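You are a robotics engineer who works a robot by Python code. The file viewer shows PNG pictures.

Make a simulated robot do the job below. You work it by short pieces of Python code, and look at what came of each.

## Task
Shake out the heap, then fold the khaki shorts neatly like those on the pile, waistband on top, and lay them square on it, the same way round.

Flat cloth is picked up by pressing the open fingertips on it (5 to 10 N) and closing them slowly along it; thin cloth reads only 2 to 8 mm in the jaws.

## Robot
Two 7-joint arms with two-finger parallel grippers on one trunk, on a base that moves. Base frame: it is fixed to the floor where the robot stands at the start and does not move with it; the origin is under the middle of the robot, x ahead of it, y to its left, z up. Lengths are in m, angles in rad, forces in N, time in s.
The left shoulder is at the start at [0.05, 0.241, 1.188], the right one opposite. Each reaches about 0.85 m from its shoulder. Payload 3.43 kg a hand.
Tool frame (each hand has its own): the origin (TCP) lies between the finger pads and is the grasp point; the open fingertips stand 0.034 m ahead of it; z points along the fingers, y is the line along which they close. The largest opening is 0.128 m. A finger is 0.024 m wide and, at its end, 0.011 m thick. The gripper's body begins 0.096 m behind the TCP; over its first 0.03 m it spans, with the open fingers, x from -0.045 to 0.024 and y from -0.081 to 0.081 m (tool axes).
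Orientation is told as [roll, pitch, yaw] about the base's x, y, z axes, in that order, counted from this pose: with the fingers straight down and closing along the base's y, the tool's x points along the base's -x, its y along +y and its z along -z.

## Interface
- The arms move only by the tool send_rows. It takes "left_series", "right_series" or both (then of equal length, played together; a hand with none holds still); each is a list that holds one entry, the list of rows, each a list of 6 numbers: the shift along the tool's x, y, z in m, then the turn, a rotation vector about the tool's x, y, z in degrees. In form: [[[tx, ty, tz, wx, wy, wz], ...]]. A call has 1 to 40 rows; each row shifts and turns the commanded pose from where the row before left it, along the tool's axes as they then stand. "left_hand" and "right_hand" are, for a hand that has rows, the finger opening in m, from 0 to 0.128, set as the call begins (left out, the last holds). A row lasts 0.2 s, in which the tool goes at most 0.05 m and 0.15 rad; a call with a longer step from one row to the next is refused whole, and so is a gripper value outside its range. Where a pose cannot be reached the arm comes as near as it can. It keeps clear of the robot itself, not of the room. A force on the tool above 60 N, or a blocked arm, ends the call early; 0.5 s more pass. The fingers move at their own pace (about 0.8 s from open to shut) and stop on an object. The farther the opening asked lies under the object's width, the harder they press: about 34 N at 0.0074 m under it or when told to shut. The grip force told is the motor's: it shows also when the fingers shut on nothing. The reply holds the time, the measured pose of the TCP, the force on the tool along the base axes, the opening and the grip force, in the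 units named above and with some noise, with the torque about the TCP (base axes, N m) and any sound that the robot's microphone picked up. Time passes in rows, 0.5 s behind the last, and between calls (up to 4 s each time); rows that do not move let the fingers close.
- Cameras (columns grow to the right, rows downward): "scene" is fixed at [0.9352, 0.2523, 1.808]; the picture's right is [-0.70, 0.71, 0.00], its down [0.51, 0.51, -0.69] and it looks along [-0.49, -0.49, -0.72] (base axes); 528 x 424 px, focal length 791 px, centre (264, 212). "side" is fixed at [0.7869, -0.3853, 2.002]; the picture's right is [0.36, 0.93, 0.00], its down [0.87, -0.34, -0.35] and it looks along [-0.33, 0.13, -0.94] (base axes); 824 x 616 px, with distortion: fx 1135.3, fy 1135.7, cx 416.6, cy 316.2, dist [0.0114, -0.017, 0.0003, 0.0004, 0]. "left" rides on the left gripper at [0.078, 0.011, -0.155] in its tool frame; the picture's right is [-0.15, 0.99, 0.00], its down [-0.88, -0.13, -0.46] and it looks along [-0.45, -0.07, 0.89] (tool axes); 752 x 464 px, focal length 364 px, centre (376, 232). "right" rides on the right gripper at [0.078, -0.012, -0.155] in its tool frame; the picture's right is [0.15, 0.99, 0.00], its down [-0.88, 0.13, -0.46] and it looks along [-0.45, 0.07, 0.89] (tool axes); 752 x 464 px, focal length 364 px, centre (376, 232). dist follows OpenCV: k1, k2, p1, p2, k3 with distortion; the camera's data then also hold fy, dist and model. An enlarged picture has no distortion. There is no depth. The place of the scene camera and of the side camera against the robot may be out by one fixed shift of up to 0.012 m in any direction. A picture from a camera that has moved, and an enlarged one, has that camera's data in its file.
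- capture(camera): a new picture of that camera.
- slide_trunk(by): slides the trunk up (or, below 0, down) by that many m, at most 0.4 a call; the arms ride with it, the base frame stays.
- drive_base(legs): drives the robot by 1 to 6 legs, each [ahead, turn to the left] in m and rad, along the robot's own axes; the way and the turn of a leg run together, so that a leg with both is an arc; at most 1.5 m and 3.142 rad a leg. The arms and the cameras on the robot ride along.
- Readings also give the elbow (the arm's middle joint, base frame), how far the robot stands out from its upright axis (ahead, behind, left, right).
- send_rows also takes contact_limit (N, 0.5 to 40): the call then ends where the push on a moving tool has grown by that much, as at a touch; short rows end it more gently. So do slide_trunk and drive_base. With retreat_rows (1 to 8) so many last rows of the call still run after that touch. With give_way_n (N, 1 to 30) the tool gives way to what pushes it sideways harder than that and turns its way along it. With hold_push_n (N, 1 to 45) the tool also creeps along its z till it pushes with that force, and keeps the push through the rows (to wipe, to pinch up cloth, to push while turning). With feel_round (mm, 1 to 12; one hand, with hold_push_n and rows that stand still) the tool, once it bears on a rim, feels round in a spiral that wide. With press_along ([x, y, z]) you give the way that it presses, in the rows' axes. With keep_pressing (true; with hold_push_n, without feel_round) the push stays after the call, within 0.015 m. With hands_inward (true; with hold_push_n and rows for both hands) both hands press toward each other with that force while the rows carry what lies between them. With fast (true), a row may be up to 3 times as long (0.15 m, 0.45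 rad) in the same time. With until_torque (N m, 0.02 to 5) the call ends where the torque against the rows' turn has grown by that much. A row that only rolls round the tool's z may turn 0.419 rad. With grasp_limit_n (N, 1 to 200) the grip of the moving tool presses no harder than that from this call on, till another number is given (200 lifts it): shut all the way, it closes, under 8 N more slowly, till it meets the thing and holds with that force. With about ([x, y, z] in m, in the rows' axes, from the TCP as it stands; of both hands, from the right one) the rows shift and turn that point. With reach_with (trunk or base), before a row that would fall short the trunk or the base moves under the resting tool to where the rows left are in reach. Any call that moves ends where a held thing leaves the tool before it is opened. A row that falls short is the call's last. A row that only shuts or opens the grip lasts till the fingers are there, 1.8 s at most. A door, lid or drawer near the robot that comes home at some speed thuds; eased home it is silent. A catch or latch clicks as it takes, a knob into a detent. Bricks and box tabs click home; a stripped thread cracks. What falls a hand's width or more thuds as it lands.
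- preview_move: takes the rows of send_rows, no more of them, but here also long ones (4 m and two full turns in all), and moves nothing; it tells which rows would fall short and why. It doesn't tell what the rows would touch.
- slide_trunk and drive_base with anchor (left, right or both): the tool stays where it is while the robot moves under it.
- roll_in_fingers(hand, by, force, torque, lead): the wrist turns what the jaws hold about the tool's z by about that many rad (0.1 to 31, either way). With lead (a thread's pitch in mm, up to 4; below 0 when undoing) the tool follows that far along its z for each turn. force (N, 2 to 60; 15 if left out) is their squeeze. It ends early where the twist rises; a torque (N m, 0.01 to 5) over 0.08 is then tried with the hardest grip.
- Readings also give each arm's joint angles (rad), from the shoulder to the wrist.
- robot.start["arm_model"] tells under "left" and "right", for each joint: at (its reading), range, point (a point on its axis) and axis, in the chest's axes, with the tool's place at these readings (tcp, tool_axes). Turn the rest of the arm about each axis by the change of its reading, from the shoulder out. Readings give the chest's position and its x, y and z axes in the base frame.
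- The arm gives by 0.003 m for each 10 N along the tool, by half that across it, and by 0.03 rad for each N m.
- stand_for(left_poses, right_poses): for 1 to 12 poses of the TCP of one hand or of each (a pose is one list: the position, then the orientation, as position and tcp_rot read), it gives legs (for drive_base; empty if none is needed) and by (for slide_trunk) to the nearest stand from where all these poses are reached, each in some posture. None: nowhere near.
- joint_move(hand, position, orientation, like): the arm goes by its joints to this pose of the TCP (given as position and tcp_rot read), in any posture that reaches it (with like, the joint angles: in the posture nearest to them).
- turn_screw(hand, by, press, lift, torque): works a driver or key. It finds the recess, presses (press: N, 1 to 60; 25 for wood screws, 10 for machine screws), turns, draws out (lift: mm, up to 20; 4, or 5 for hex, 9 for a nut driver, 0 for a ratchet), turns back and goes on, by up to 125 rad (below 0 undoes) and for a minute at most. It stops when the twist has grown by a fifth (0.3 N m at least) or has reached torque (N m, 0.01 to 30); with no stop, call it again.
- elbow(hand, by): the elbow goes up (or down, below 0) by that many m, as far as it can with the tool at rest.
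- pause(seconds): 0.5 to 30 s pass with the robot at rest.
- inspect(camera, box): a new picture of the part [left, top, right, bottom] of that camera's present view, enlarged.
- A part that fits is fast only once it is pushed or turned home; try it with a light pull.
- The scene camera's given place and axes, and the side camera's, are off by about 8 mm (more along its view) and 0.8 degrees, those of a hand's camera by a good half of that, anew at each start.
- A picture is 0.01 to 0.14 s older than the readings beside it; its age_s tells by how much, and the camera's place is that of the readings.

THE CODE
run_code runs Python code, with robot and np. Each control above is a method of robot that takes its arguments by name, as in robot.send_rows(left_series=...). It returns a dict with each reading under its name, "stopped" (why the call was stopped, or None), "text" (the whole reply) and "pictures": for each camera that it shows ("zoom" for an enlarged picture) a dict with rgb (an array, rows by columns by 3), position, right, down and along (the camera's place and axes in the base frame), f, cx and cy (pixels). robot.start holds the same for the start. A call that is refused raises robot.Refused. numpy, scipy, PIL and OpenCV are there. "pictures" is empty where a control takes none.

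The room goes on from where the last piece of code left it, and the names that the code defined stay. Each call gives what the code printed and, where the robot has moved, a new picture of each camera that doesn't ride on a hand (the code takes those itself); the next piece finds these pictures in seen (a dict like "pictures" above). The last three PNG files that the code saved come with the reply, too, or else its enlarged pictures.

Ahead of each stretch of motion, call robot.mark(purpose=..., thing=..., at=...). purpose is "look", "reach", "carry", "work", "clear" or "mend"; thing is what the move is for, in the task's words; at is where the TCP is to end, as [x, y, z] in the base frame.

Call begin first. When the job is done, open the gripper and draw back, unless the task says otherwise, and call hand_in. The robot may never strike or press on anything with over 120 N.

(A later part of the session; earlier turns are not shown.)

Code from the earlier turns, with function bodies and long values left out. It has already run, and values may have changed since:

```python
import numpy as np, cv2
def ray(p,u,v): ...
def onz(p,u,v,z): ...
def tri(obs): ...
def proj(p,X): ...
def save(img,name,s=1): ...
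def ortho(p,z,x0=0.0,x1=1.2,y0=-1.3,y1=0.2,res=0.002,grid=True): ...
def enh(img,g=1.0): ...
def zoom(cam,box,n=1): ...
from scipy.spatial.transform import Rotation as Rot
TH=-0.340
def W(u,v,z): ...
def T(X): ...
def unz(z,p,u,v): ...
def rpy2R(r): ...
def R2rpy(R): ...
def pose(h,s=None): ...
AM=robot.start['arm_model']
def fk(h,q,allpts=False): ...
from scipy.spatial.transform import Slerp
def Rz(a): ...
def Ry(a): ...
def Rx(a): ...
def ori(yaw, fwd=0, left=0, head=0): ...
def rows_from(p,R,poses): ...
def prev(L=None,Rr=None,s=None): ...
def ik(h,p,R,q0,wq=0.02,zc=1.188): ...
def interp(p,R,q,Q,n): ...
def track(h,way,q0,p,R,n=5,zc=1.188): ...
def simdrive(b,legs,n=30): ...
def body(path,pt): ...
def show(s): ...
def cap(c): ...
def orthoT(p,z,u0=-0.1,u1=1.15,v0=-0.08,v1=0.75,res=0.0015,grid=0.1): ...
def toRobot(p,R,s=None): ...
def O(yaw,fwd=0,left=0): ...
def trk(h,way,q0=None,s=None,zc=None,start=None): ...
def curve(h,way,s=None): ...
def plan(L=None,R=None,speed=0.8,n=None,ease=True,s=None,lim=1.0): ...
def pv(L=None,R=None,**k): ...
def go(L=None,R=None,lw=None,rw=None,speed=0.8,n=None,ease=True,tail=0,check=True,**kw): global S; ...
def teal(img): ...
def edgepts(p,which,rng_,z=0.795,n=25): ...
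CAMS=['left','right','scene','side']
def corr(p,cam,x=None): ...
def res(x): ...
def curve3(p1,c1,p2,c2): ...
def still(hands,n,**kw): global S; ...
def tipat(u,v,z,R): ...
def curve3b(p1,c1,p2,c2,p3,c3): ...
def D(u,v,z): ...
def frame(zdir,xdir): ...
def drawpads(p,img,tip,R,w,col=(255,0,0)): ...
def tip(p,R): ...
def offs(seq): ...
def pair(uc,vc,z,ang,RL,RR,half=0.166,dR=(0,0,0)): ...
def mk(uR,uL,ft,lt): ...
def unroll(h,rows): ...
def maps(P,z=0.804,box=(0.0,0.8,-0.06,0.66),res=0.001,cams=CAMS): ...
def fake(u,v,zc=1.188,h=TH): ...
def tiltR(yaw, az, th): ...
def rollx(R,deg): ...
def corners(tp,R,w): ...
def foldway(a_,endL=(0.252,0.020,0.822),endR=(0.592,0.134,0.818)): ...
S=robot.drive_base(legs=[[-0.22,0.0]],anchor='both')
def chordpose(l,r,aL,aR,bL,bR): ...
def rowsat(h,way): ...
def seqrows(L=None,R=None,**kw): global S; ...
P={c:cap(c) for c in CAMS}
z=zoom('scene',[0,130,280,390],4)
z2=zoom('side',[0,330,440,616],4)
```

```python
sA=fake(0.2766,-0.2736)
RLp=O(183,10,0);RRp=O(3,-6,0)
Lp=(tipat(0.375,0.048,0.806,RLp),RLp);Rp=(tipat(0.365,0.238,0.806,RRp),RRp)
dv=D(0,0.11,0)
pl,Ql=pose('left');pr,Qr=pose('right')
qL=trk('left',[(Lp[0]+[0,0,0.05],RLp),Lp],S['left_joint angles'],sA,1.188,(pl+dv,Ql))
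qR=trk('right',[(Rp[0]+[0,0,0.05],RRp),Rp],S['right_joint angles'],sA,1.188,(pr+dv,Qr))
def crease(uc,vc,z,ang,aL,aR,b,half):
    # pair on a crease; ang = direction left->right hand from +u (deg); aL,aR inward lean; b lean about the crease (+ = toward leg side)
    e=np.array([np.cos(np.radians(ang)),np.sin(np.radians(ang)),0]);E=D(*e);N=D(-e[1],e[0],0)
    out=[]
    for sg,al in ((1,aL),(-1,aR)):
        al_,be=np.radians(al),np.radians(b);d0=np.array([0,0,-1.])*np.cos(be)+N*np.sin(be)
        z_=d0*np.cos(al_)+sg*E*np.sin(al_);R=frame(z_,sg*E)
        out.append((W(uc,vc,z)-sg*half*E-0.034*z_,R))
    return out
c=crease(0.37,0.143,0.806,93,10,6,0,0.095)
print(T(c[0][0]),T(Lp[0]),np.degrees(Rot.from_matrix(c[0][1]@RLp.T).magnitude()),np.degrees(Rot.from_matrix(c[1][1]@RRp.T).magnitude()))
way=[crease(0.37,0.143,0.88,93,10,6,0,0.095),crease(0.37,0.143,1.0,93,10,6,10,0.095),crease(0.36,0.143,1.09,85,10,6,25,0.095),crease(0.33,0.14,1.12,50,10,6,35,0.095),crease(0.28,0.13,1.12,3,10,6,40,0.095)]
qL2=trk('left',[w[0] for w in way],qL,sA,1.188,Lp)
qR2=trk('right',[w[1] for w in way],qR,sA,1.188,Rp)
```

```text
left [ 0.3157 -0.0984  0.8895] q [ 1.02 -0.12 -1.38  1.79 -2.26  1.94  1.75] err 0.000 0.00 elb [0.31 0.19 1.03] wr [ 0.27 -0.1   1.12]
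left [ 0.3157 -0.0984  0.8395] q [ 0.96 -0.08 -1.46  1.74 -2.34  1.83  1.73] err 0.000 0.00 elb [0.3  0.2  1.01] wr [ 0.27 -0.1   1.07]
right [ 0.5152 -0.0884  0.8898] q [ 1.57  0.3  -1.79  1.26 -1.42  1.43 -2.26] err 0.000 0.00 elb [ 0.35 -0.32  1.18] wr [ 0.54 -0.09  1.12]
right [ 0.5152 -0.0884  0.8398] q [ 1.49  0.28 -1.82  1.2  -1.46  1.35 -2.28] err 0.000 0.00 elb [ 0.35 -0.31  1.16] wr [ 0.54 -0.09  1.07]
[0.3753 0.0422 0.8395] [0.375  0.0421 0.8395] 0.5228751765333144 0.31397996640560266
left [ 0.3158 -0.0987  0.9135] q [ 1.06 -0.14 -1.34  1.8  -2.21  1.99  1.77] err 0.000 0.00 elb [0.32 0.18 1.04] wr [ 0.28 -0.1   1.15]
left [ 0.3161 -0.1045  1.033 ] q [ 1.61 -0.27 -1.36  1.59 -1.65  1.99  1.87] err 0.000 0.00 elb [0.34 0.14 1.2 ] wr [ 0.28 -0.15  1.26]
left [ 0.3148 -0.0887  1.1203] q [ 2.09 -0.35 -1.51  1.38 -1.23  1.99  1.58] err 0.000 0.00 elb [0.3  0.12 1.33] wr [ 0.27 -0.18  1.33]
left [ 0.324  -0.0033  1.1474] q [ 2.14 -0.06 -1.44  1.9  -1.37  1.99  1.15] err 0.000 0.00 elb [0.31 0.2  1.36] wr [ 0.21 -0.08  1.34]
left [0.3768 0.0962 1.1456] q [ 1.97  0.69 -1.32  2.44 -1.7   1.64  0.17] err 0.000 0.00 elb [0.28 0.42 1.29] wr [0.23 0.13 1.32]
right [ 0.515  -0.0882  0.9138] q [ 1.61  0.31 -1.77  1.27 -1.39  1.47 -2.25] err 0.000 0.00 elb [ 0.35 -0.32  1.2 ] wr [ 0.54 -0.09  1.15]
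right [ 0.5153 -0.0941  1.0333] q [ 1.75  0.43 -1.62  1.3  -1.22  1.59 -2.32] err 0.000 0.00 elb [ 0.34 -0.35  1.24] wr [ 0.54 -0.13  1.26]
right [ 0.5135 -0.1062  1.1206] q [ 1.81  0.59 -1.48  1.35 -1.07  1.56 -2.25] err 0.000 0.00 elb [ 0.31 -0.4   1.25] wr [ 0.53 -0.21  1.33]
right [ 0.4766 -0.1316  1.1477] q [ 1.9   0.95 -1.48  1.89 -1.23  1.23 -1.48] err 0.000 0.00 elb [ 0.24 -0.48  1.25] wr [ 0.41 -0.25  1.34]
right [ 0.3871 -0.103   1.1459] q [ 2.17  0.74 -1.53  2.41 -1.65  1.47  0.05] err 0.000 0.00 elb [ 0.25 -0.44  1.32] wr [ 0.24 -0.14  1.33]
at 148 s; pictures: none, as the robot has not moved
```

```python
def sh(w,d): return [(p-d,R) for p,R in w]
for dvv,aL,aR in ((0.11,10,6),(0.08,12,3),(0.08,16,0)):
    dv=D(0,dvv,0)
    c0=crease(0.37,0.143,0.86,93,aL,aR,0,0.095);c1=crease(0.37,0.143,0.806,93,aL,aR,0,0.095)
    way=[c0,c1,crease(0.37,0.143,0.88,93,aL,aR,4,0.095),crease(0.355,0.145,0.99,88,aL,aR,18,0.095),crease(0.33,0.15,1.08,72,aL,aR,30,0.095),crease(0.30,0.16,1.115,40,aL,aR,38,0.095),crease(0.277,0.16,1.12,3,aL,aR,40,0.095)]
    print(dvv,aL,aR,prev(sh([w[0] for w in way],dv),sh([w[1] for w in way],dv)))
    sA=fake(0.2766,-0.3836+dvv)
    trk('left',[w[0] for w in way],S['left_joint angles'],sA,1.188,(pl+dv,Ql))
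    trk('right',[w[1] for w in way],S['right_joint angles'],sA,1.188,(pr+dv,Qr))
```

```text
0.11 10 6 every row is in reach
left [ 0.3158 -0.0987  0.8935] q [ 1.03 -0.13 -1.37  1.78 -2.25  1.95  1.76] err 0.000 0.00 elb [0.31 0.18 1.03] wr [ 0.28 -0.1   1.13]
left [ 0.3158 -0.0987  0.8395] q [ 0.96 -0.09 -1.47  1.73 -2.33  1.83  1.73] err 0.000 0.00 elb [0.3  0.19 1.01] wr [ 0.28 -0.1   1.07]
left [ 0.316  -0.101   0.9134] q [ 1.13 -0.18 -1.39  1.72 -2.14  1.99  1.79] err 0.000 0.00 elb [0.32 0.17 1.06] wr [ 0.28 -0.12  1.15]
left [ 0.3174 -0.0852  1.0218] q [ 1.67 -0.28 -1.47  1.57 -1.57  1.99  1.77] err 0.000 0.00 elb [0.34 0.14 1.22] wr [ 0.27 -0.16  1.24]
left [ 0.3225 -0.0381  1.109 ] q [ 2.06 -0.21 -1.52  1.65 -1.31  1.99  1.46] err 0.000 0.00 elb [0.31 0.16 1.33] wr [ 0.25 -0.14  1.31]
left [0.3529 0.0406 1.1414] q [ 2.1   0.13 -1.45  2.1  -1.51  1.95  0.96] err 0.000 0.00 elb [0.32 0.26 1.35] wr [ 0.22 -0.02  1.32]
left [0.4068 0.0992 1.1456] q [ 1.96  0.72 -1.37  2.36 -1.76  1.59  0.08] err 0.000 0.00 elb [0.28 0.43 1.28] wr [0.26 0.13 1.32]
right [ 0.515  -0.0882  0.8938] q [ 1.58  0.3  -1.78  1.26 -1.42  1.44 -2.26] err 0.000 0.00 elb [ 0.35 -0.31  1.19] wr [ 0.54 -0.09  1.13]
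right [ 0.515  -0.0882  0.8398] q [ 1.49  0.28 -1.82  1.2  -1.46  1.35 -2.28] err 0.000 0.00 elb [ 0.35 -0.31  1.16] wr [ 0.54 -0.09  1.07]
right [ 0.5151 -0.0906  0.9137] q [ 1.6   0.36 -1.74  1.3  -1.38  1.43 -2.29] err 0.000 0.00 elb [ 0.35 -0.33  1.19] wr [ 0.54 -0.11  1.15]
right [ 0.5167 -0.0923  1.0222] q [ 1.69  0.52 -1.58  1.37 -1.2   1.47 -2.28] err 0.000 0.00 elb [ 0.33 -0.38  1.22] wr [ 0.54 -0.17  1.25]
right [ 0.5121 -0.0999  1.1093] q [ 1.78  0.7  -1.48  1.54 -1.12  1.36 -2.  ] err 0.000 0.00 elb [ 0.29 -0.43  1.24] wr [ 0.5  -0.22  1.31]
right [ 0.481  -0.1123  1.1416] q [ 1.91  0.93 -1.51  2.   -1.41  1.13 -1.17] err 0.000 0.00 elb [ 0.24 -0.48  1.26] wr [ 0.39 -0.22  1.33]
right [ 0.4171 -0.1     1.1459] q [ 2.12  0.73 -1.56  2.32 -1.71  1.45 -0.02] err 0.000 0.00 elb [ 0.26 -0.43  1.32] wr [ 0.27 -0.13  1.33]
0.08 12 3 every row is in reach
left [ 0.3447 -0.0987  0.8933] q [ 1.06 -0.11 -1.36  1.73 -2.28  1.91  1.69] err 0.000 0.00 elb [0.32 0.19 1.04] wr [ 0.3  -0.1   1.12]
left [ 0.3447 -0.0987  0.8393] q [ 0.99 -0.09 -1.46  1.68 -2.36  1.8   1.67] err 0.000 0.00 elb [0.31 0.2  1.02] wr [ 0.3  -0.1   1.07]
left [ 0.3448 -0.1011  0.9132] q [ 1.12 -0.18 -1.36  1.67 -2.22  1.99  1.69] err 0.000 0.00 elb [0.32 0.17 1.06] wr [ 0.3  -0.12  1.14]
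left [ 0.3462 -0.0851  1.0216] q [ 1.66 -0.26 -1.48  1.53 -1.64  1.99  1.69] err 0.000 0.00 elb [0.34 0.14 1.22] wr [ 0.29 -0.15  1.24]
left [ 0.3514 -0.0377  1.1088] q [ 2.03 -0.19 -1.54  1.62 -1.4   1.99  1.38] err 0.000 0.00 elb [0.32 0.16 1.32] wr [ 0.27 -0.13  1.31]
left [0.3823 0.0416 1.1412] q [ 2.08  0.18 -1.49  2.07 -1.6   1.91  0.87] err 0.000 0.00 elb [0.32 0.28 1.34] wr [ 0.24 -0.01  1.32]
left [0.4369 0.1004 1.1455] q [ 1.95  0.75 -1.43  2.29 -1.79  1.49 -0.02] err 0.000 0.00 elb [0.27 0.44 1.28] wr [0.29 0.14 1.32]
right [ 0.5432 -0.0883  0.894 ] q [ 1.58  0.27 -1.78  1.16 -1.44  1.41 -2.31] err 0.000 0.00 elb [ 0.35 -0.3   1.19] wr [ 0.56 -0.09  1.13]
right [ 0.5432 -0.0883  0.84  ] q [ 1.49  0.24 -1.82  1.11 -1.48  1.33 -2.33] err 0.000 0.00 elb [ 0.35 -0.3   1.16] wr [ 0.56 -0.09  1.08]
right [ 0.5434 -0.0907  0.9139] q [ 1.59  0.32 -1.74  1.2  -1.4   1.41 -2.34] err 0.000 0.00 elb [ 0.35 -0.32  1.19] wr [ 0.56 -0.11  1.15]
right [ 0.545  -0.0923  1.0223] q [ 1.69  0.48 -1.58  1.28 -1.23  1.45 -2.32] err 0.000 0.00 elb [ 0.33 -0.37  1.22] wr [ 0.55 -0.17  1.25]
right [ 0.5404 -0.0995  1.1094] q [ 1.78  0.66 -1.49  1.45 -1.16  1.35 -2.02] err 0.000 0.00 elb [ 0.3  -0.41  1.24] wr [ 0.52 -0.22  1.31]
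right [ 0.5098 -0.111   1.1418] q [ 1.91  0.86 -1.53  1.92 -1.46  1.14 -1.17] err 0.000 0.00 elb [ 0.25 -0.46  1.26] wr [ 0.41 -0.21  1.33]
right [ 0.4469 -0.0982  1.146 ] q [ 2.1   0.67 -1.59  2.22 -1.74  1.46 -0.06] err 0.000 0.00 elb [ 0.27 -0.42  1.32] wr [ 0.3  -0.12  1.33]
0.08 16 0 every row is in reach
left [ 0.3424 -0.0989  0.8927] q [ 1.03 -0.12 -1.38  1.77 -2.37  1.95  1.71] err 0.000 0.00 elb [0.31 0.18 1.03] wr [ 0.28 -0.1   1.12]
left [ 0.3424 -0.0989  0.8387] q [ 0.96 -0.09 -1.48  1.71 -2.45  1.83  1.7 ] err 0.000 0.00 elb [0.3  0.19 1.01] wr [ 0.28 -0.1   1.07]
left [ 0.3425 -0.1011  0.9126] q [ 1.13 -0.18 -1.4   1.71 -2.26  1.99  1.74] err 0.000 0.00 elb [0.32 0.17 1.06] wr [ 0.28 -0.12  1.14]
left [ 0.3439 -0.0849  1.0211] q [ 1.67 -0.27 -1.49  1.58 -1.69  1.99  1.73] err 0.000 0.00 elb [0.34 0.14 1.22] wr [ 0.28 -0.15  1.24]
left [ 0.3493 -0.0367  1.1083] q [ 2.02 -0.17 -1.52  1.69 -1.45  1.99  1.42] err 0.000 0.00 elb [0.32 0.17 1.32] wr [ 0.25 -0.12  1.3 ]
left [0.3811 0.0436 1.1408] q [ 2.06  0.23 -1.46  2.14 -1.65  1.89  0.88] err 0.000 0.00 elb [0.32 0.29 1.33] wr [0.23 0.   1.32]
left [0.4372 0.1027 1.145 ] q [ 1.91  0.82 -1.39  2.31 -1.8   1.42 -0.08] err 0.000 0.00 elb [0.26 0.45 1.27] wr [0.29 0.16 1.32]
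right [ 0.5415 -0.0884  0.894 ] q [ 1.59  0.3  -1.79  1.25 -1.49  1.37 -2.25] err 0.000 0.00 elb [ 0.35 -0.31  1.19] wr [ 0.54 -0.09  1.13]
right [ 0.5415 -0.0884  0.84  ] q [ 1.5   0.27 -1.83  1.2  -1.54  1.28 -2.27] err 0.000 0.00 elb [ 0.35 -0.31  1.16] wr [ 0.54 -0.09  1.08]
right [ 0.5416 -0.0908  0.9139] q [ 1.6   0.36 -1.75  1.29 -1.45  1.36 -2.28] err 0.000 0.00 elb [ 0.35 -0.33  1.19] wr [ 0.54 -0.11  1.15]
right [ 0.5432 -0.0922  1.0223] q [ 1.7   0.51 -1.59  1.36 -1.27  1.4  -2.27] err 0.000 0.00 elb [ 0.33 -0.38  1.22] wr [ 0.54 -0.17  1.25]
right [ 0.5387 -0.0989  1.1094] q [ 1.79  0.68 -1.5   1.52 -1.21  1.31 -1.97] err 0.000 0.00 elb [ 0.3  -0.42  1.24] wr [ 0.5  -0.21  1.31]
right [ 0.5086 -0.1096  1.1418] q [ 1.93  0.85 -1.54  1.95 -1.52  1.16 -1.1 ] err 0.000 0.00 elb [ 0.26 -0.46  1.27] wr [ 0.4  -0.2   1.33]
right [ 0.4467 -0.0964  1.146 ] q [ 2.11  0.62 -1.6   2.2  -1.74  1.52 -0.03] err 0.000 0.00 elb [ 0.28 -0.4   1.32] wr [ 0.3  -0.1   1.33]
at 148 s; pictures: scene, side
```

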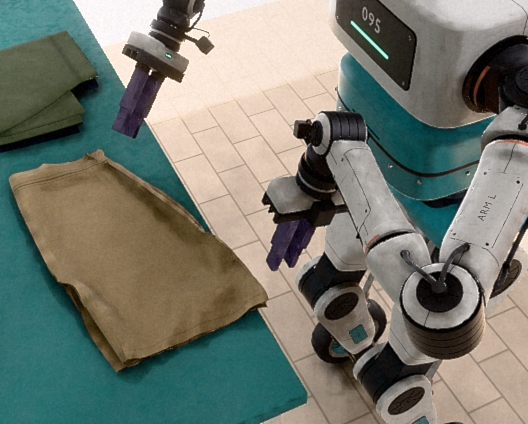

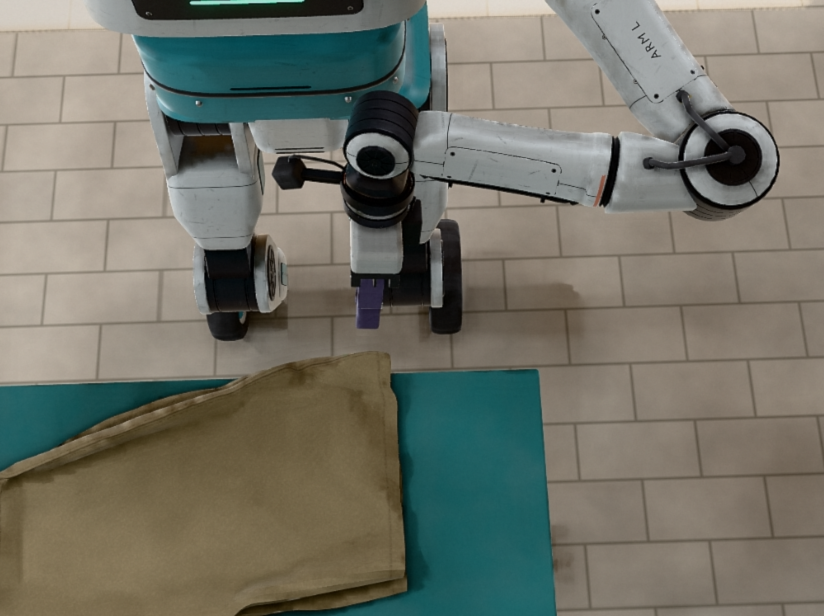

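```python
def tostand(w,u,v,hd=TH):
    # express poses seen from a stand (u,v,hd) as poses for the present stand
    x,y,h=S['robot x, y, heading'];b=W(u,v,0);A_=Rz(np.degrees(h-hd))
    return [(A_@(p-b)+[x,y,0],A_@R) for p,R in w]
for vb in (-0.22,-0.26):
  for bend in (-15,-30):
    aL,aR=12,5
    way=[crease(0.875,vb+0.46,1.12,3,aL,aR,40,0.095),crease(0.89,0.07,1.10,4,aL,aR,30,0.095),crease(0.885,0.17,1.02,4,aL,aR,15,0.095),crease(0.88,0.25,0.92,4,aL,aR,0,0.095),crease(0.876,0.285,0.85,4,aL,aR,bend,0.095),crease(0.873,0.34,0.86,4,aL,aR,bend,0.095)]
    print(vb,bend,prev(tostand([w[0] for w in way],0.875,vb),tostand([w[1] for w in way],0.875,vb)))
    sB=fake(0.875,vb)
    trk('left',[w[0] for w in way[1:]],qL2,sB,1.188,way[0][0])
    trk('right',[w[1] for w in way[1:]],qR2,sB,1.188,way[0][1])
```

```text
-0.22 -15 left hand would fall short: row 2 (row 2: joint 4 at its end (1 is at the shoulder); short by 0.054 m and 0.052 rad; another posture of the arm reaches the last pose; with reach_with the robot looks for a place from which the rows are in reach)
right hand would fall short: row 2 (row 2: joint 4 at its end (1 is at the shoulder); short by 0.033 m and 0.035 rad; another posture of the arm reaches the last pose; with reach_with the robot looks for a place from which the rows are in reach)
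left [0.2663 0.0857 1.1288] q [ 2.09  0.54 -1.19  2.49 -1.31  1.66  0.47] err 0.017 0.04 elb [0.29 0.38 1.33] wr [0.16 0.11 1.34]
left [0.3743 0.0912 1.0521] q [ 1.75  0.73 -1.42  2.27 -1.56  1.49  0.03] err 0.000 0.00 elb [0.29 0.43 1.23] wr [0.31 0.14 1.28]
left [0.4629 0.0968 0.9533] q [ 1.53  0.63 -1.53  1.76 -1.53  1.4  -0.38] err 0.000 0.00 elb [0.31 0.41 1.18] wr [0.46 0.15 1.18]
left [0.5065 0.1014 0.8821] q [ 1.39  0.42 -1.54  1.2  -1.37  1.49 -0.72] err 0.000 0.00 elb [0.34 0.35 1.14] wr [0.56 0.15 1.11]
left [0.5615 0.1044 0.8921] q [ 1.43  0.24 -1.53  0.79 -1.36  1.57 -0.94] err 0.000 0.00 elb [0.35 0.3  1.14] wr [0.62 0.16 1.12]
right [ 0.2799 -0.1139  1.1293] q [ 2.24  0.69 -1.36  2.49 -1.25  1.55  0.19] err 0.015 0.04 elb [ 0.24 -0.42  1.35] wr [ 0.18 -0.13  1.35]
right [ 0.3881 -0.1083  1.0527] q [ 1.92  0.72 -1.6   2.2  -1.49  1.45 -0.16] err 0.000 0.00 elb [ 0.28 -0.43  1.27] wr [ 0.33 -0.13  1.28]
right [ 0.4768 -0.1027  0.9539] q [ 1.67  0.53 -1.71  1.65 -1.44  1.41 -0.54] err 0.000 0.00 elb [ 0.33 -0.38  1.21] wr [ 0.48 -0.12  1.19]
right [ 0.5206 -0.0981  0.8827] q [ 1.5   0.26 -1.72  1.01 -1.31  1.54 -0.9 ] err 0.000 0.00 elb [ 0.35 -0.3   1.16] wr [ 0.58 -0.11  1.11]
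right [ 0.5756 -0.0951  0.8927] q [ 1.48 -0.02 -1.71  0.41 -1.3   1.65 -1.21] err 0.000 0.00 elb [ 0.36 -0.22  1.16] wr [ 0.64 -0.11  1.12]
-0.22 -30 left hand would fall short: row 2, 6 (row 2: joint 4 at its end (1 is at the shoulder); short by 0.054 m and 0.052 rad; no clear posture reaches the last pose from here; it does with the base 0.1 m ahead and 0.0 to the left; it does with the tool turned by [-0.087, -0.506, 0.087] rad about the base axes; with reach_with the robot looks for a place from which the rows are in reach)
right hand would fall short: row 2, 5, 6 (row 2: joint 4 at its end (1 is at the shoulder); short by 0.033 m and 0.035 rad; no clear posture reaches the last pose from here; it does with the base 0.2 m ahead and 0.0 to the left; it does with the tool turned by [-0.157, -0.489, -0.035] rad about the base axes; with reach_with the robot looks for a place from which the rows are in reach)
left [0.2663 0.0857 1.1288] q [ 2.09  0.54 -1.19  2.49 -1.31  1.66  0.47] err 0.017 0.04 elb [0.29 0.38 1.33] wr [0.16 0.11 1.34]
left [0.3743 0.0912 1.0521] q [ 1.75  0.73 -1.42  2.27 -1.56  1.49  0.03] err 0.000 0.00 elb [0.29 0.43 1.23] wr [0.31 0.14 1.28]
left [0.4629 0.0968 0.9533] q [ 1.53  0.63 -1.53  1.76 -1.53  1.4  -0.38] err 0.000 0.00 elb [0.31 0.41 1.18] wr [0.46 0.15 1.18]
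left [0.5145 0.102  0.8788] q [ 1.37  0.17 -1.52  0.63 -1.25  1.75 -0.97] err 0.000 0.00 elb [0.35 0.27 1.13] wr [0.63 0.16 1.08]
left [0.5695 0.105  0.8888] q [ 1.42 -0.06 -1.53  0.13 -1.29  1.81 -1.23] err 0.021 0.05 elb [0.35 0.2  1.14] wr [0.65 0.17 1.1 ]
right [ 0.2799 -0.1139  1.1293] q [ 2.24  0.69 -1.36  2.49 -1.25  1.55  0.19] err 0.015 0.04 elb [ 0.24 -0.42  1.35] wr [ 0.18 -0.13  1.35]
right [ 0.3881 -0.1083  1.0527] q [ 1.92  0.72 -1.6   2.2  -1.49  1.45 -0.16] err 0.000 0.00 elb [ 0.28 -0.43  1.27] wr [ 0.33 -0.13  1.28]
right [ 0.4768 -0.1027  0.9539] q [ 1.67  0.53 -1.71  1.65 -1.44  1.41 -0.54] err 0.000 0.00 elb [ 0.33 -0.38  1.21] wr [ 0.48 -0.12  1.19]
right [ 0.5287 -0.0975  0.8793] q [ 1.41 -0.15 -1.73  0.14 -1.26  1.87 -1.32] err 0.006 0.01 elb [ 0.35 -0.18  1.14] wr [ 0.64 -0.11  1.09]
right [ 0.5837 -0.0945  0.8893] q [ 1.45 -0.14 -1.7   0.13 -1.28  1.83 -1.33] err 0.039 0.10 elb [ 0.35 -0.18  1.15] wr [ 0.64 -0.12  1.11]
-0.26 -15 left hand would fall short: row 6 (row 6: the arm is stretched; short by 0.004 m and 0.0 rad; the last pose is in reach with the trunk moved by -0.05 m; with reach_with the robot looks for a place from which the rows are in reach)
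right hand would fall short: row 6 (row 6: the arm is stretched; short by 0.034 m and 0.0 rad; no clear posture reaches the last pose from here; it does with the base 0.1 m ahead and 0.0 to the left; it does with the tool turned by [0.244, -0.454, -0.122] rad about the base axes; with reach_with the robot looks for a place from which the rows are in reach)
left [0.3063 0.0857 1.1288] q [ 2.01  0.63 -1.24  2.49 -1.44  1.63  0.35] err 0.003 0.01 elb [0.28 0.41 1.3 ] wr [0.19 0.12 1.33]
left [0.4143 0.0912 1.0521] q [ 1.72  0.71 -1.43  2.13 -1.59  1.48 -0.09] err 0.000 0.00 elb [0.3  0.43 1.23] wr [0.35 0.14 1.28]
left [0.5029 0.0968 0.9533] q [ 1.52  0.56 -1.51  1.57 -1.51  1.42 -0.5 ] err 0.000 0.00 elb [0.32 0.39 1.18] wr [0.5  0.15 1.18]
left [0.5465 0.1014 0.8821] q [ 1.4   0.29 -1.52  0.91 -1.38  1.54 -0.87] err 0.000 0.00 elb [0.35 0.31 1.14] wr [0.6  0.15 1.11]
left [0.6015 0.1044 0.8921] q [ 1.45 -0.07 -1.52  0.13 -1.38  1.64 -1.27] err 0.004 0.01 elb [0.36 0.2  1.15] wr [0.65 0.16 1.12]
right [ 0.3199 -0.1139  1.1293] q [ 2.21  0.76 -1.46  2.49 -1.38  1.5   0.1 ] err 0.000 0.00 elb [ 0.24 -0.44  1.33] wr [ 0.2  -0.14  1.33]
right [ 0.4281 -0.1083  1.0527] q [ 1.93  0.69 -1.66  2.06 -1.49  1.41 -0.27] err 0.000 0.00 elb [ 0.29 -0.42  1.27] wr [ 0.37 -0.13  1.28]
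right [ 0.5168 -0.1027  0.9539] q [ 1.68  0.46 -1.73  1.45 -1.4   1.4  -0.67] err 0.000 0.00 elb [ 0.34 -0.36  1.22] wr [ 0.52 -0.12  1.19]
right [ 0.5606 -0.0981  0.8827] q [ 1.49  0.09 -1.74  0.64 -1.28  1.59 -1.1 ] err 0.000 0.00 elb [ 0.36 -0.25  1.16] wr [ 0.62 -0.11  1.11]
right [ 0.6156 -0.0951  0.8927] q [ 1.48 -0.14 -1.73  0.13 -1.3   1.64 -1.36] err 0.021 0.05 elb [ 0.35 -0.18  1.16] wr [ 0.65 -0.12  1.12]
-0.26 -30 left hand would fall short: row 5, 6 (row 5: the arm is stretched; short by 0.01 m and 0.052 rad; no clear posture reaches the last pose from here; it does with the base 0.2 m ahead and 0.0 to the left; it does with the tool turned by [-0.087, -0.506, 0.087] rad about the base axes; with reach_with the robot looks for a place from which the rows are in reach)
right hand would fall short: row 5, 6 (row 5: the arm is stretched; short by 0.027 m and 0.157 rad; no clear posture reaches the last pose from here; it does with the base 0.2 m ahead and 0.0 to the left; with reach_with the robot looks for a place from which the rows are in reach)
left [0.3063 0.0857 1.1288] q [ 2.01  0.63 -1.24  2.49 -1.44  1.63  0.35] err 0.003 0.01 elb [0.28 0.41 1.3 ] wr [0.19 0.12 1.33]
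left [0.4143 0.0912 1.0521] q [ 1.72  0.71 -1.43  2.13 -1.59  1.48 -0.09] err 0.000 0.00 elb [0.3  0.43 1.23] wr [0.35 0.14 1.28]
left [0.5029 0.0968 0.9533] q [ 1.52  0.56 -1.51  1.57 -1.51  1.42 -0.5 ] err 0.000 0.00 elb [0.32 0.39 1.18] wr [0.5  0.15 1.18]
left [0.5545 0.102  0.8788] q [ 1.39 -0.06 -1.52  0.13 -1.31  1.81 -1.23] err 0.013 0.03 elb [0.35 0.2  1.14] wr [0.65 0.16 1.08]
left [0.6095 0.105  0.8888] q [ 1.43 -0.05 -1.48  0.13 -1.35  1.77 -1.23] err 0.045 0.12 elb [0.36 0.21 1.15] wr [0.65 0.17 1.11]
right [ 0.3199 -0.1139  1.1293] q [ 2.21  0.76 -1.46  2.49 -1.38  1.5   0.1 ] err 0.000 0.00 elb [ 0.24 -0.44  1.33] wr [ 0.2  -0.14  1.33]
right [ 0.4281 -0.1083  1.0527] q [ 1.93  0.69 -1.66  2.06 -1.49  1.41 -0.27] err 0.000 0.00 elb [ 0.29 -0.42  1.27] wr [ 0.37 -0.13  1.28]
right [ 0.5168 -0.1027  0.9539] q [ 1.68  0.46 -1.73  1.45 -1.4   1.4  -0.67] err 0.000 0.00 elb [ 0.34 -0.36  1.22] wr [ 0.52 -0.12  1.19]
right [ 0.5687 -0.0975  0.8793] q [ 1.43 -0.14 -1.75  0.13 -1.25  1.83 -1.33] err 0.031 0.08 elb [ 0.35 -0.18  1.14] wr [ 0.64 -0.12  1.1 ]
right [ 0.6237 -0.0945  0.8893] q [ 1.46 -0.12 -1.71  0.13 -1.28  1.78 -1.34] err 0.064 0.16 elb [ 0.35 -0.18  1.15] wr [ 0.65 -0.13  1.12]
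at 148 s; pictures: scene, side
```

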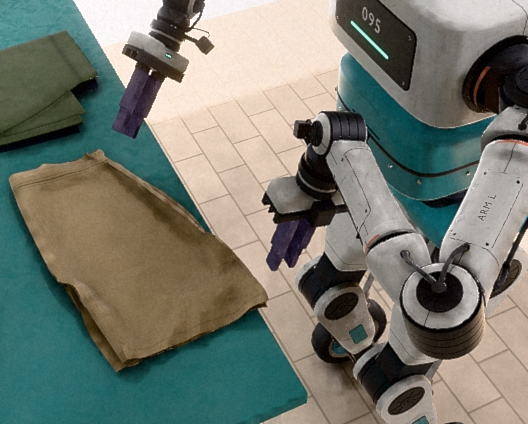

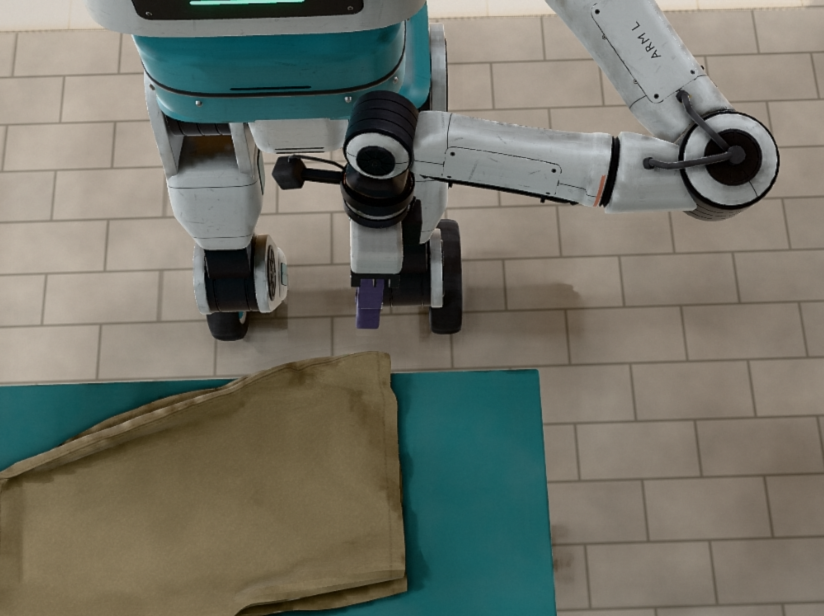

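```python
robot.mark(purpose='reach',thing='khaki shorts, both ends of the cross-fold line',at=[float(x) for x in W(0.365,0.24,0.84)])
S=robot.drive_base(legs=[[0.085,0.0]]);show(S)
aL,aR=10,4
c0=crease(0.370,0.144,0.85,92.5,aL,aR,0,0.096)
def mid(h,tgt,dz=0.02,f=0.55):
    p,R=pose(h);Rm=Slerp([0,1],Rot.from_matrix([R,tgt[1]]))(f).as_matrix()
    return (p*(1-f)+tgt[0]*f+[0,0,dz],Rm)
go(L=[mid('left',c0[0]),c0[0]],R=[mid('right',c0[1]),c0[1]],lw=0.07,rw=0.07,speed=0.9)
P={c:cap(c) for c in CAMS}
save(np.vstack([P['left']['rgb'],P['right']['rgb']]),'a.png',1.3)
save(maps(P,0.812,(0.15,0.65,-0.06,0.34),0.0007),'b.png')
```

```text
stopped None t 149.7 base [0.0905, -0.2925, -0.344] [ 0.2796 -0.2973] chest [0.0913, -0.291, 1.1877]
left T [0.1868 0.0254 0.8978] rot [-15.2   5.7  69.8] F [0.0, -0.4, 1.7] w 0.0201 g 0.0 q [1.292, 0.654, -1.583, 2.421, -2.135, 1.567, 0.19]
right T [0.6075 0.1301 0.8883] rot [ 48.5   6.6 -84.3] F [-0.2, -0.1, 2.2] w 0.0239 g 0.1 q [1.304, 1.644, -1.855, 2.162, -2.018, 0.258, -1.26]
stopped None t 153.1 base [0.0909, -0.2926, -0.344] [ 0.2796 -0.2968] chest [0.0912, -0.291, 1.1883]
left T [0.3745 0.0423 0.8841] rot [  0.1   9.9 163. ] F [-0.5, 0.7, 2.2] w 0.0699 g 0.0 q [1.236, -0.07, -1.527, 1.731, -2.061, 1.726, 1.799]
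right T [0.3658 0.2427 0.8844] rot [  0.1   3.7 -16.9] F [0.0, -1.4, 0.3] w 0.0699 g 0.0 q [1.539, 0.26, -1.756, 1.152, -1.47, 1.424, -2.309]
at 153 s; pictures: scene, side, a.png, b.png
```

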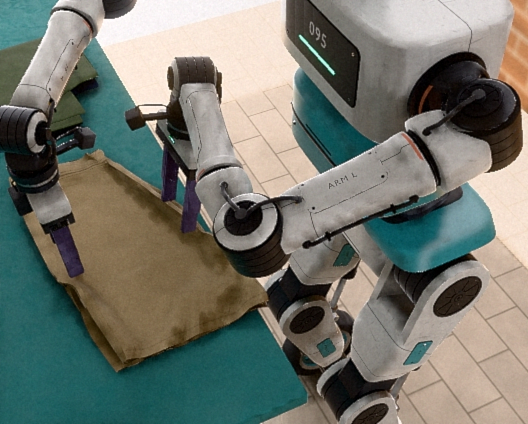

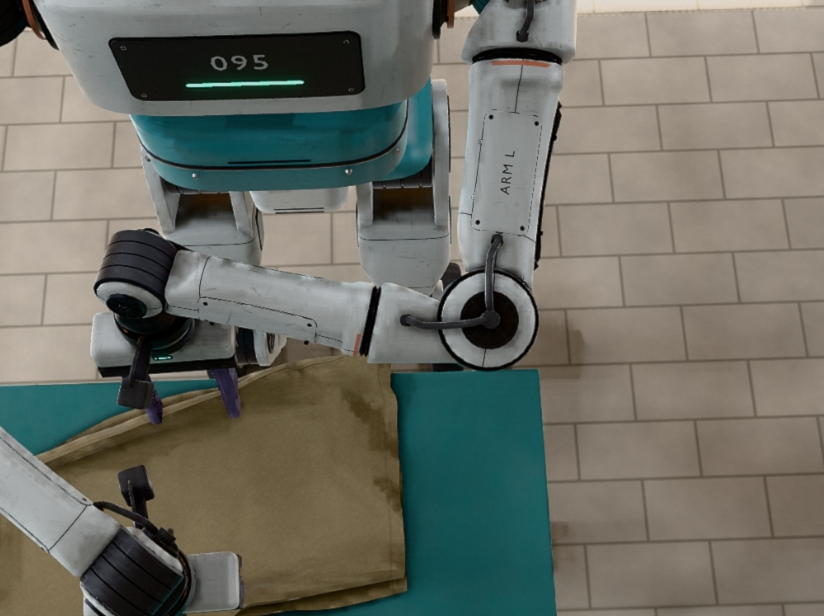

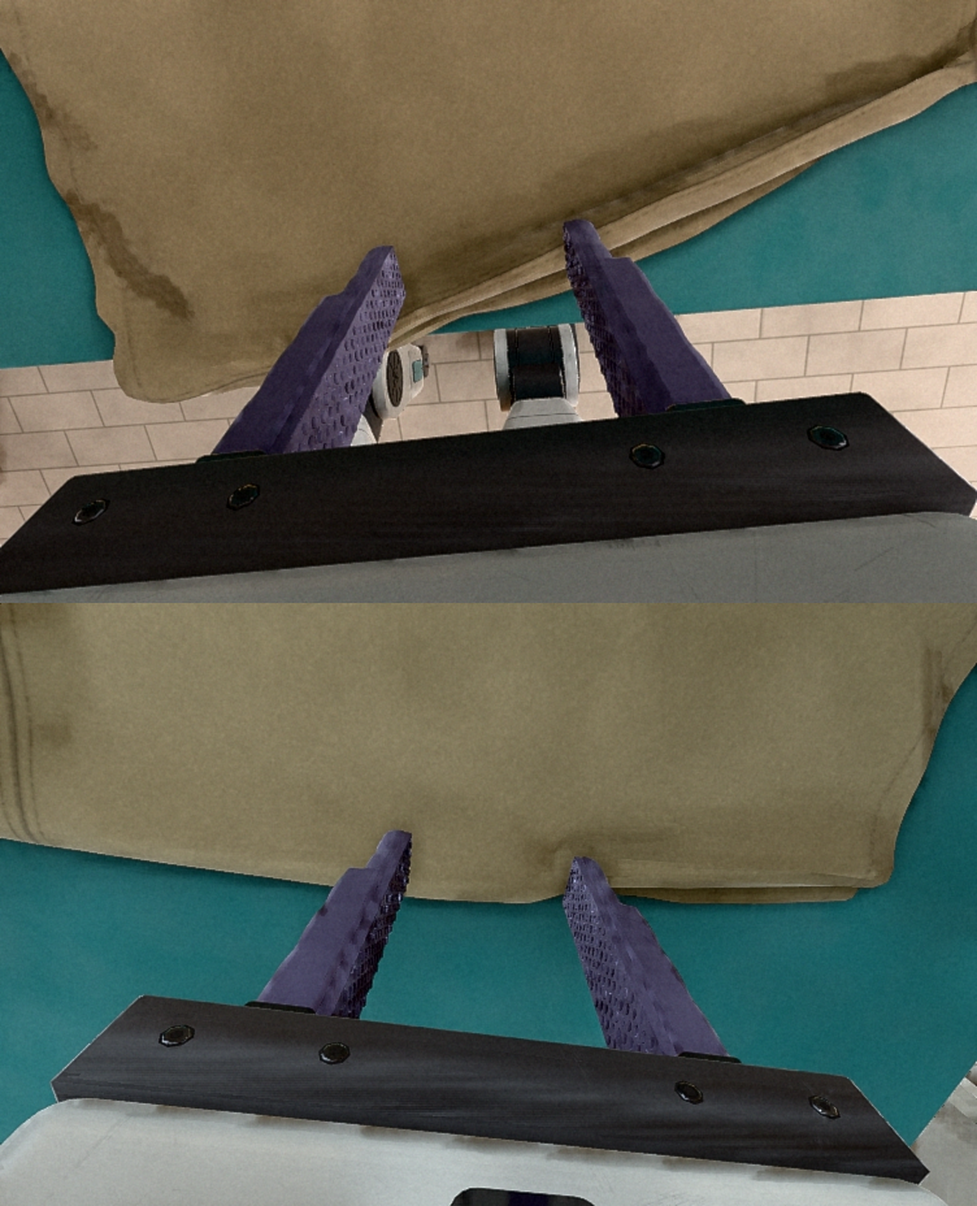

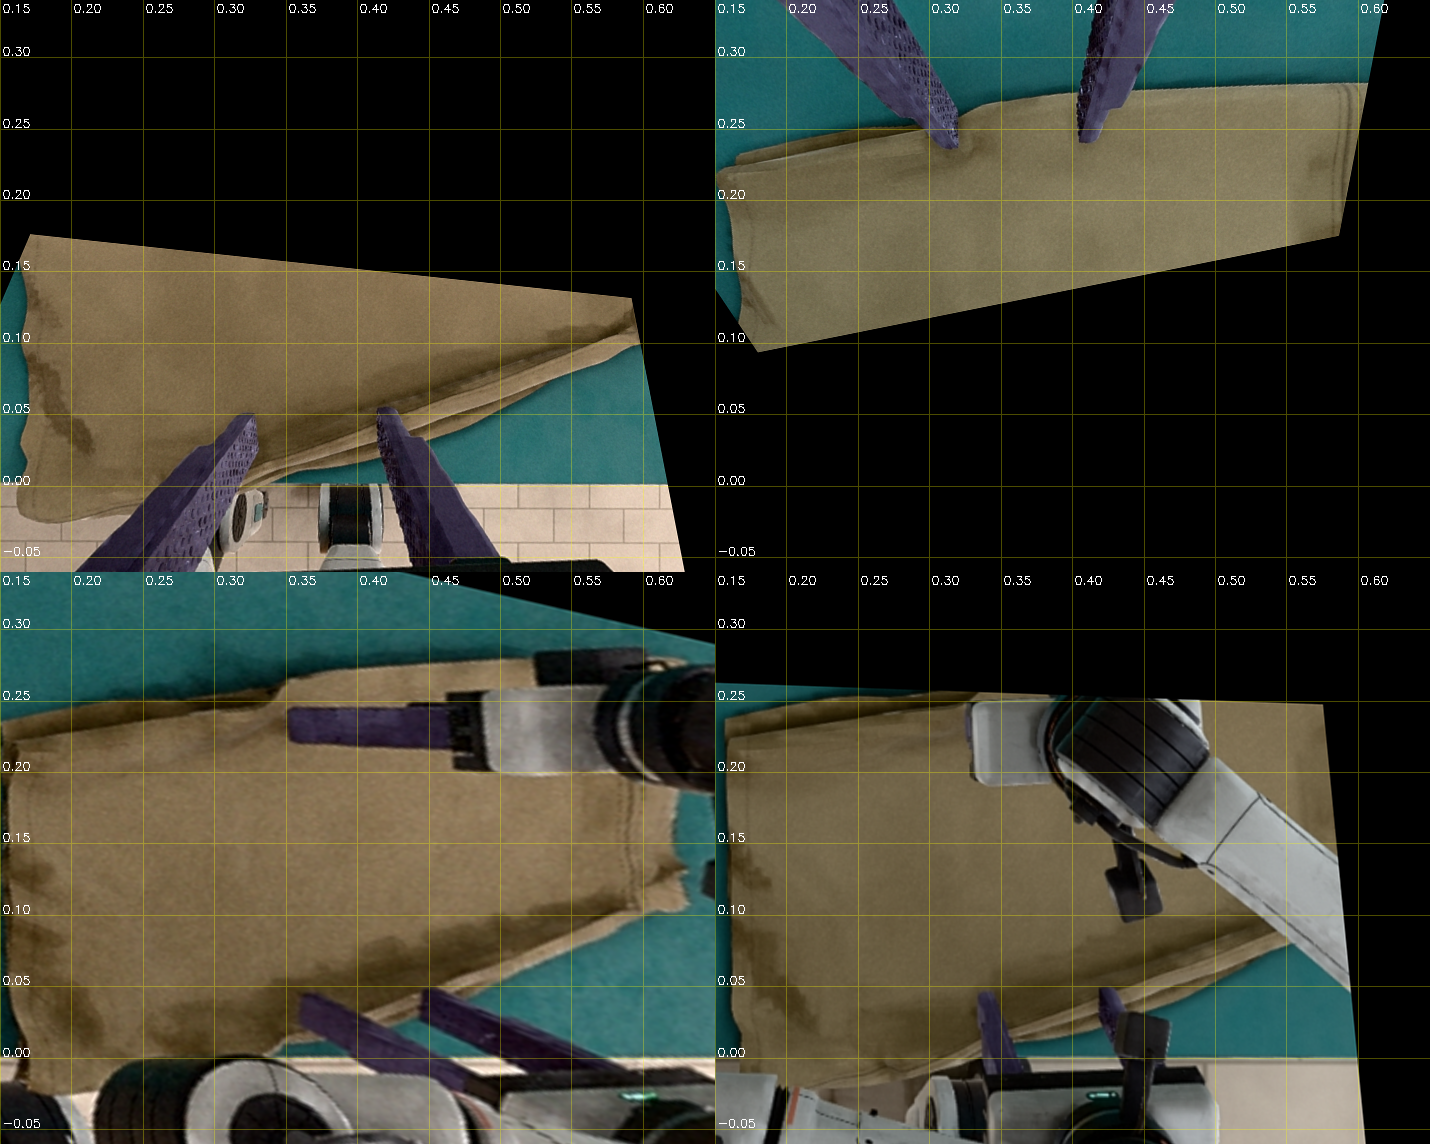

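```python
c1=crease(0.370,0.1425,0.812,92.5,aL,aR,0,0.096)
go(L=[c1[0]],R=[c1[1]],n=3)
still(['right'],5,hold_push_n=8,keep_pressing=True)
still(['left'],5,hold_push_n=8,keep_pressing=True)
for h in ('left','right'): print(h,corners(tip(*pose(h)),pose(h)[1],0.07))
P={c:cap(c) for c in CAMS}
save(np.vstack([P['left']['rgb'],P['right']['rgb']]),'a.png',1.3)
```

```text
stopped None t 154.3 base [0.0909, -0.2926, -0.344] [ 0.2796 -0.2968] chest [0.0912, -0.2909, 1.1884]
left T [0.3735 0.0404 0.8459] rot [  0.1  10.  163. ] F [-0.4, 0.5, 2.1] w 0.0699 g 0.0 q [1.182, -0.061, -1.597, 1.703, -2.126, 1.658, 1.794]
right T [0.3659 0.2402 0.8458] rot [ -0.3   4.  -17. ] F [0.6, -0.6, 1.7] w 0.0699 g 0.0 q [1.475, 0.239, -1.78, 1.115, -1.503, 1.372, -2.318]
stopped None t 155.9 base [0.0909, -0.2926, -0.344] [ 0.2796 -0.2968] chest [0.0907, -0.2907, 1.1884]
left T [0.3736 0.0399 0.8463] rot [  0.1  10.  163. ] F [-0.2, 0.5, 2.4] w 0.0699 g 0.1 q [1.182, -0.061, -1.597, 1.703, -2.126, 1.658, 1.796]
right T [0.3652 0.2399 0.8421] rot [  0.    3.9 -16.9] F [-0.4, 0.1, 6.4] w 0.0699 g 0.0 q [1.466, 0.239, -1.78, 1.11, -1.506, 1.363, -2.323]
stopped None t 157.2 base [0.0909, -0.2926, -0.344] [ 0.2796 -0.2968] chest [0.0905, -0.2907, 1.1884]
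left T [0.3741 0.0412 0.8404] rot [  0.1  10.  162.9] F [-1.5, 0.5, 4.0] w 0.0699 g 0.1 q [1.175, -0.061, -1.606, 1.691, -2.135, 1.644, 1.787]
right T [0.365  0.2394 0.8415] rot [  0.1   3.8 -16.9] F [-0.4, -0.9, 7.4] w 0.0699 g 0.1 q [1.466, 0.241, -1.78, 1.114, -1.508, 1.36, -2.32]
left [[0.3394 0.0339 0.8048]
 [0.3384 0.0575 0.8089]
 [0.4094 0.0368 0.8049]
 [0.4084 0.0604 0.8091]]
right [[0.3994 0.2507 0.8067]
 [0.4005 0.2268 0.8083]
 [0.3295 0.2476 0.8069]
 [0.3306 0.2236 0.8084]]
at 157 s; pictures: scene, side, a.png
```

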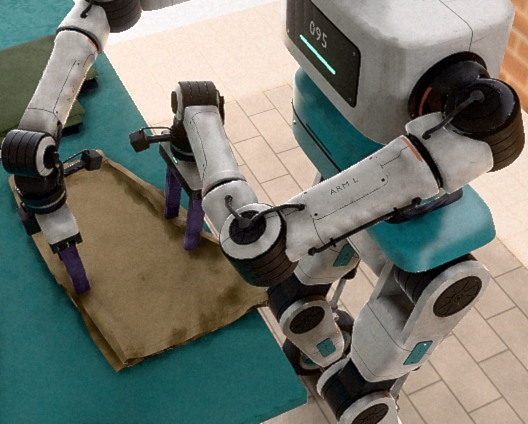

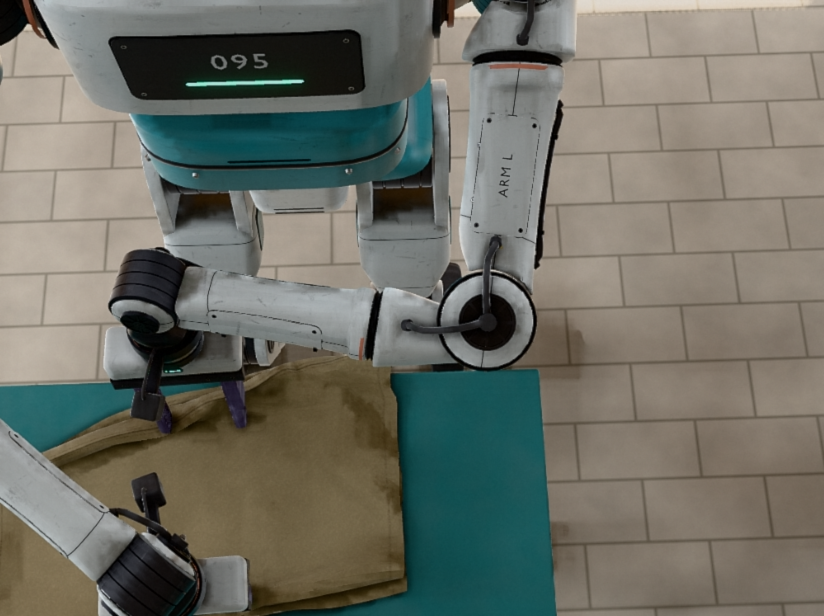

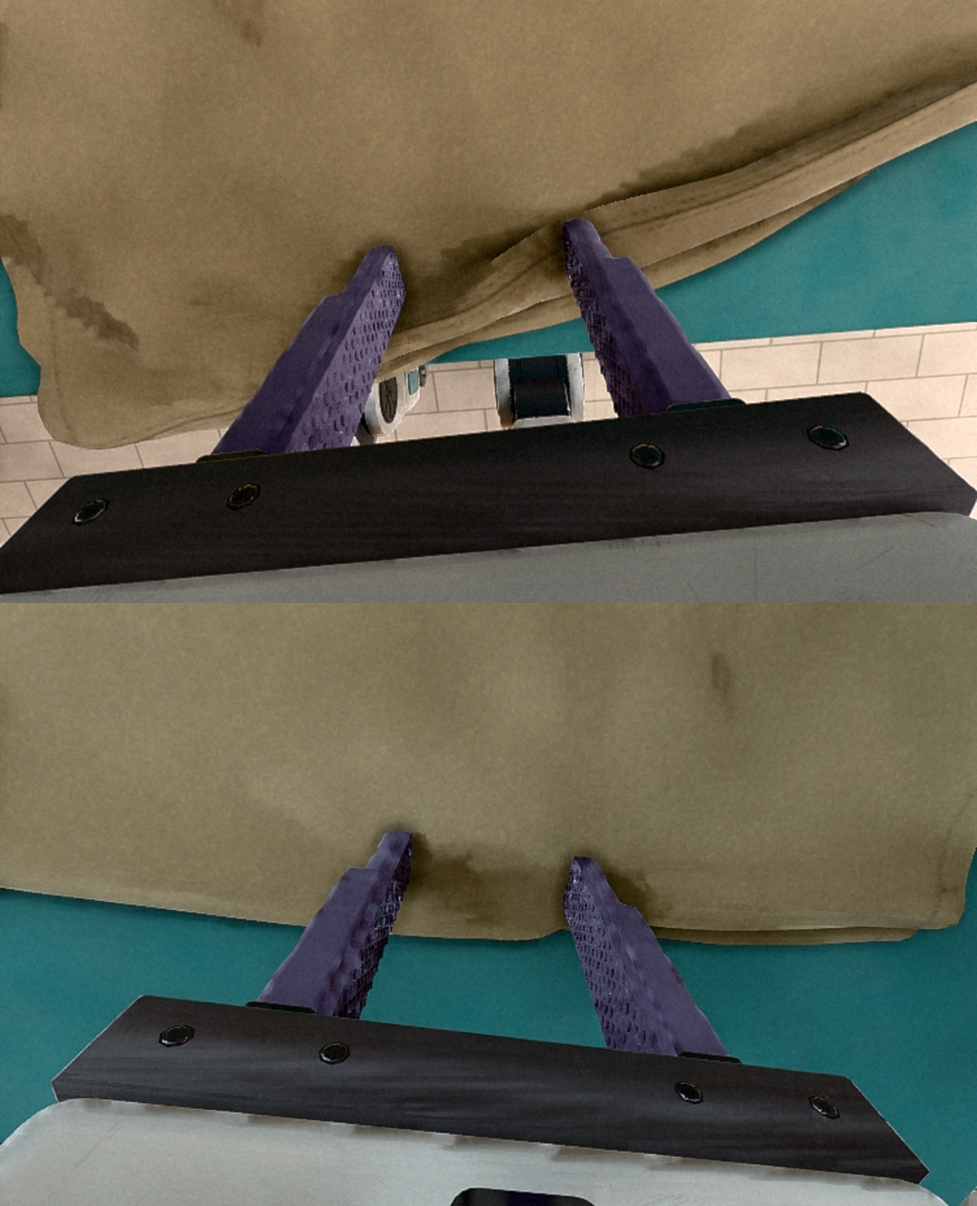

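```python
try:
    still(['left','right'],8,hold_push_n=8,left_hand=0.0,right_hand=0.0,grasp_limit_n=35)
    print(S['text'][:600])
except robot.Refused as e:
    print('REFUSED',e)
P={c:cap(c) for c in CAMS}
save(np.vstack([P['left']['rgb'],P['right']['rgb']]),'a.png',1.3)
save(zoom('scene',[0,130,280,390],2)['rgb'],'b.png',2)
```

```text
stopped None t 163.9 base [0.0909, -0.2926, -0.344] [ 0.2796 -0.2968] chest [0.0904, -0.2904, 1.1884]
left T [0.3754 0.0413 0.8408] rot [  0.3  10.3 163.2] F [-0.4, 0.5, 9.6] w 0.0072 g 16.4 q [1.175, -0.065, -1.607, 1.689, -2.14, 1.646, 1.794]
right T [0.3651 0.2394 0.841 ] rot [ -0.3   3.9 -16.9] F [0.5, -0.7, 7.2] w 0.0068 g 21.4 q [1.464, 0.236, -1.782, 1.108, -1.51, 1.365, -2.32]
time: 163.9
left_position: [0.3777, -0.4957, 0.8408]
left_tcp_rot: [0.005, 0.18, 2.848]
left_contact_force: [-0.4, 0.5, 9.6]
left_mean force: [-0.49, 0.0, 8.07]
left_torque: [-0.14, -0.08, 0.06]
left_gripper_width: 0.0072
left_finger_force: 16.4
left_joint angles: [1.175, -0.065, -1.607, 1.689, -2.14, 1.646, 1.794]
left_elbow: [0.473, -0.214, 1.069]
right_position: [0.5679, -0.552, 0.841]
right_tcp_rot: [-0.005, 0.068, -0.295]
right_contact_force: [0.5, -0.7, 7.2]
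right_mean force: [0.14, -0.55, 7.91]
right_torque: [0.36, 0.05, -0.1]
right_gripper_width: 0.0068
right_finger_force: 21.4
right_j
at 165 s; pictures: scene, side, a.png, b.png
```

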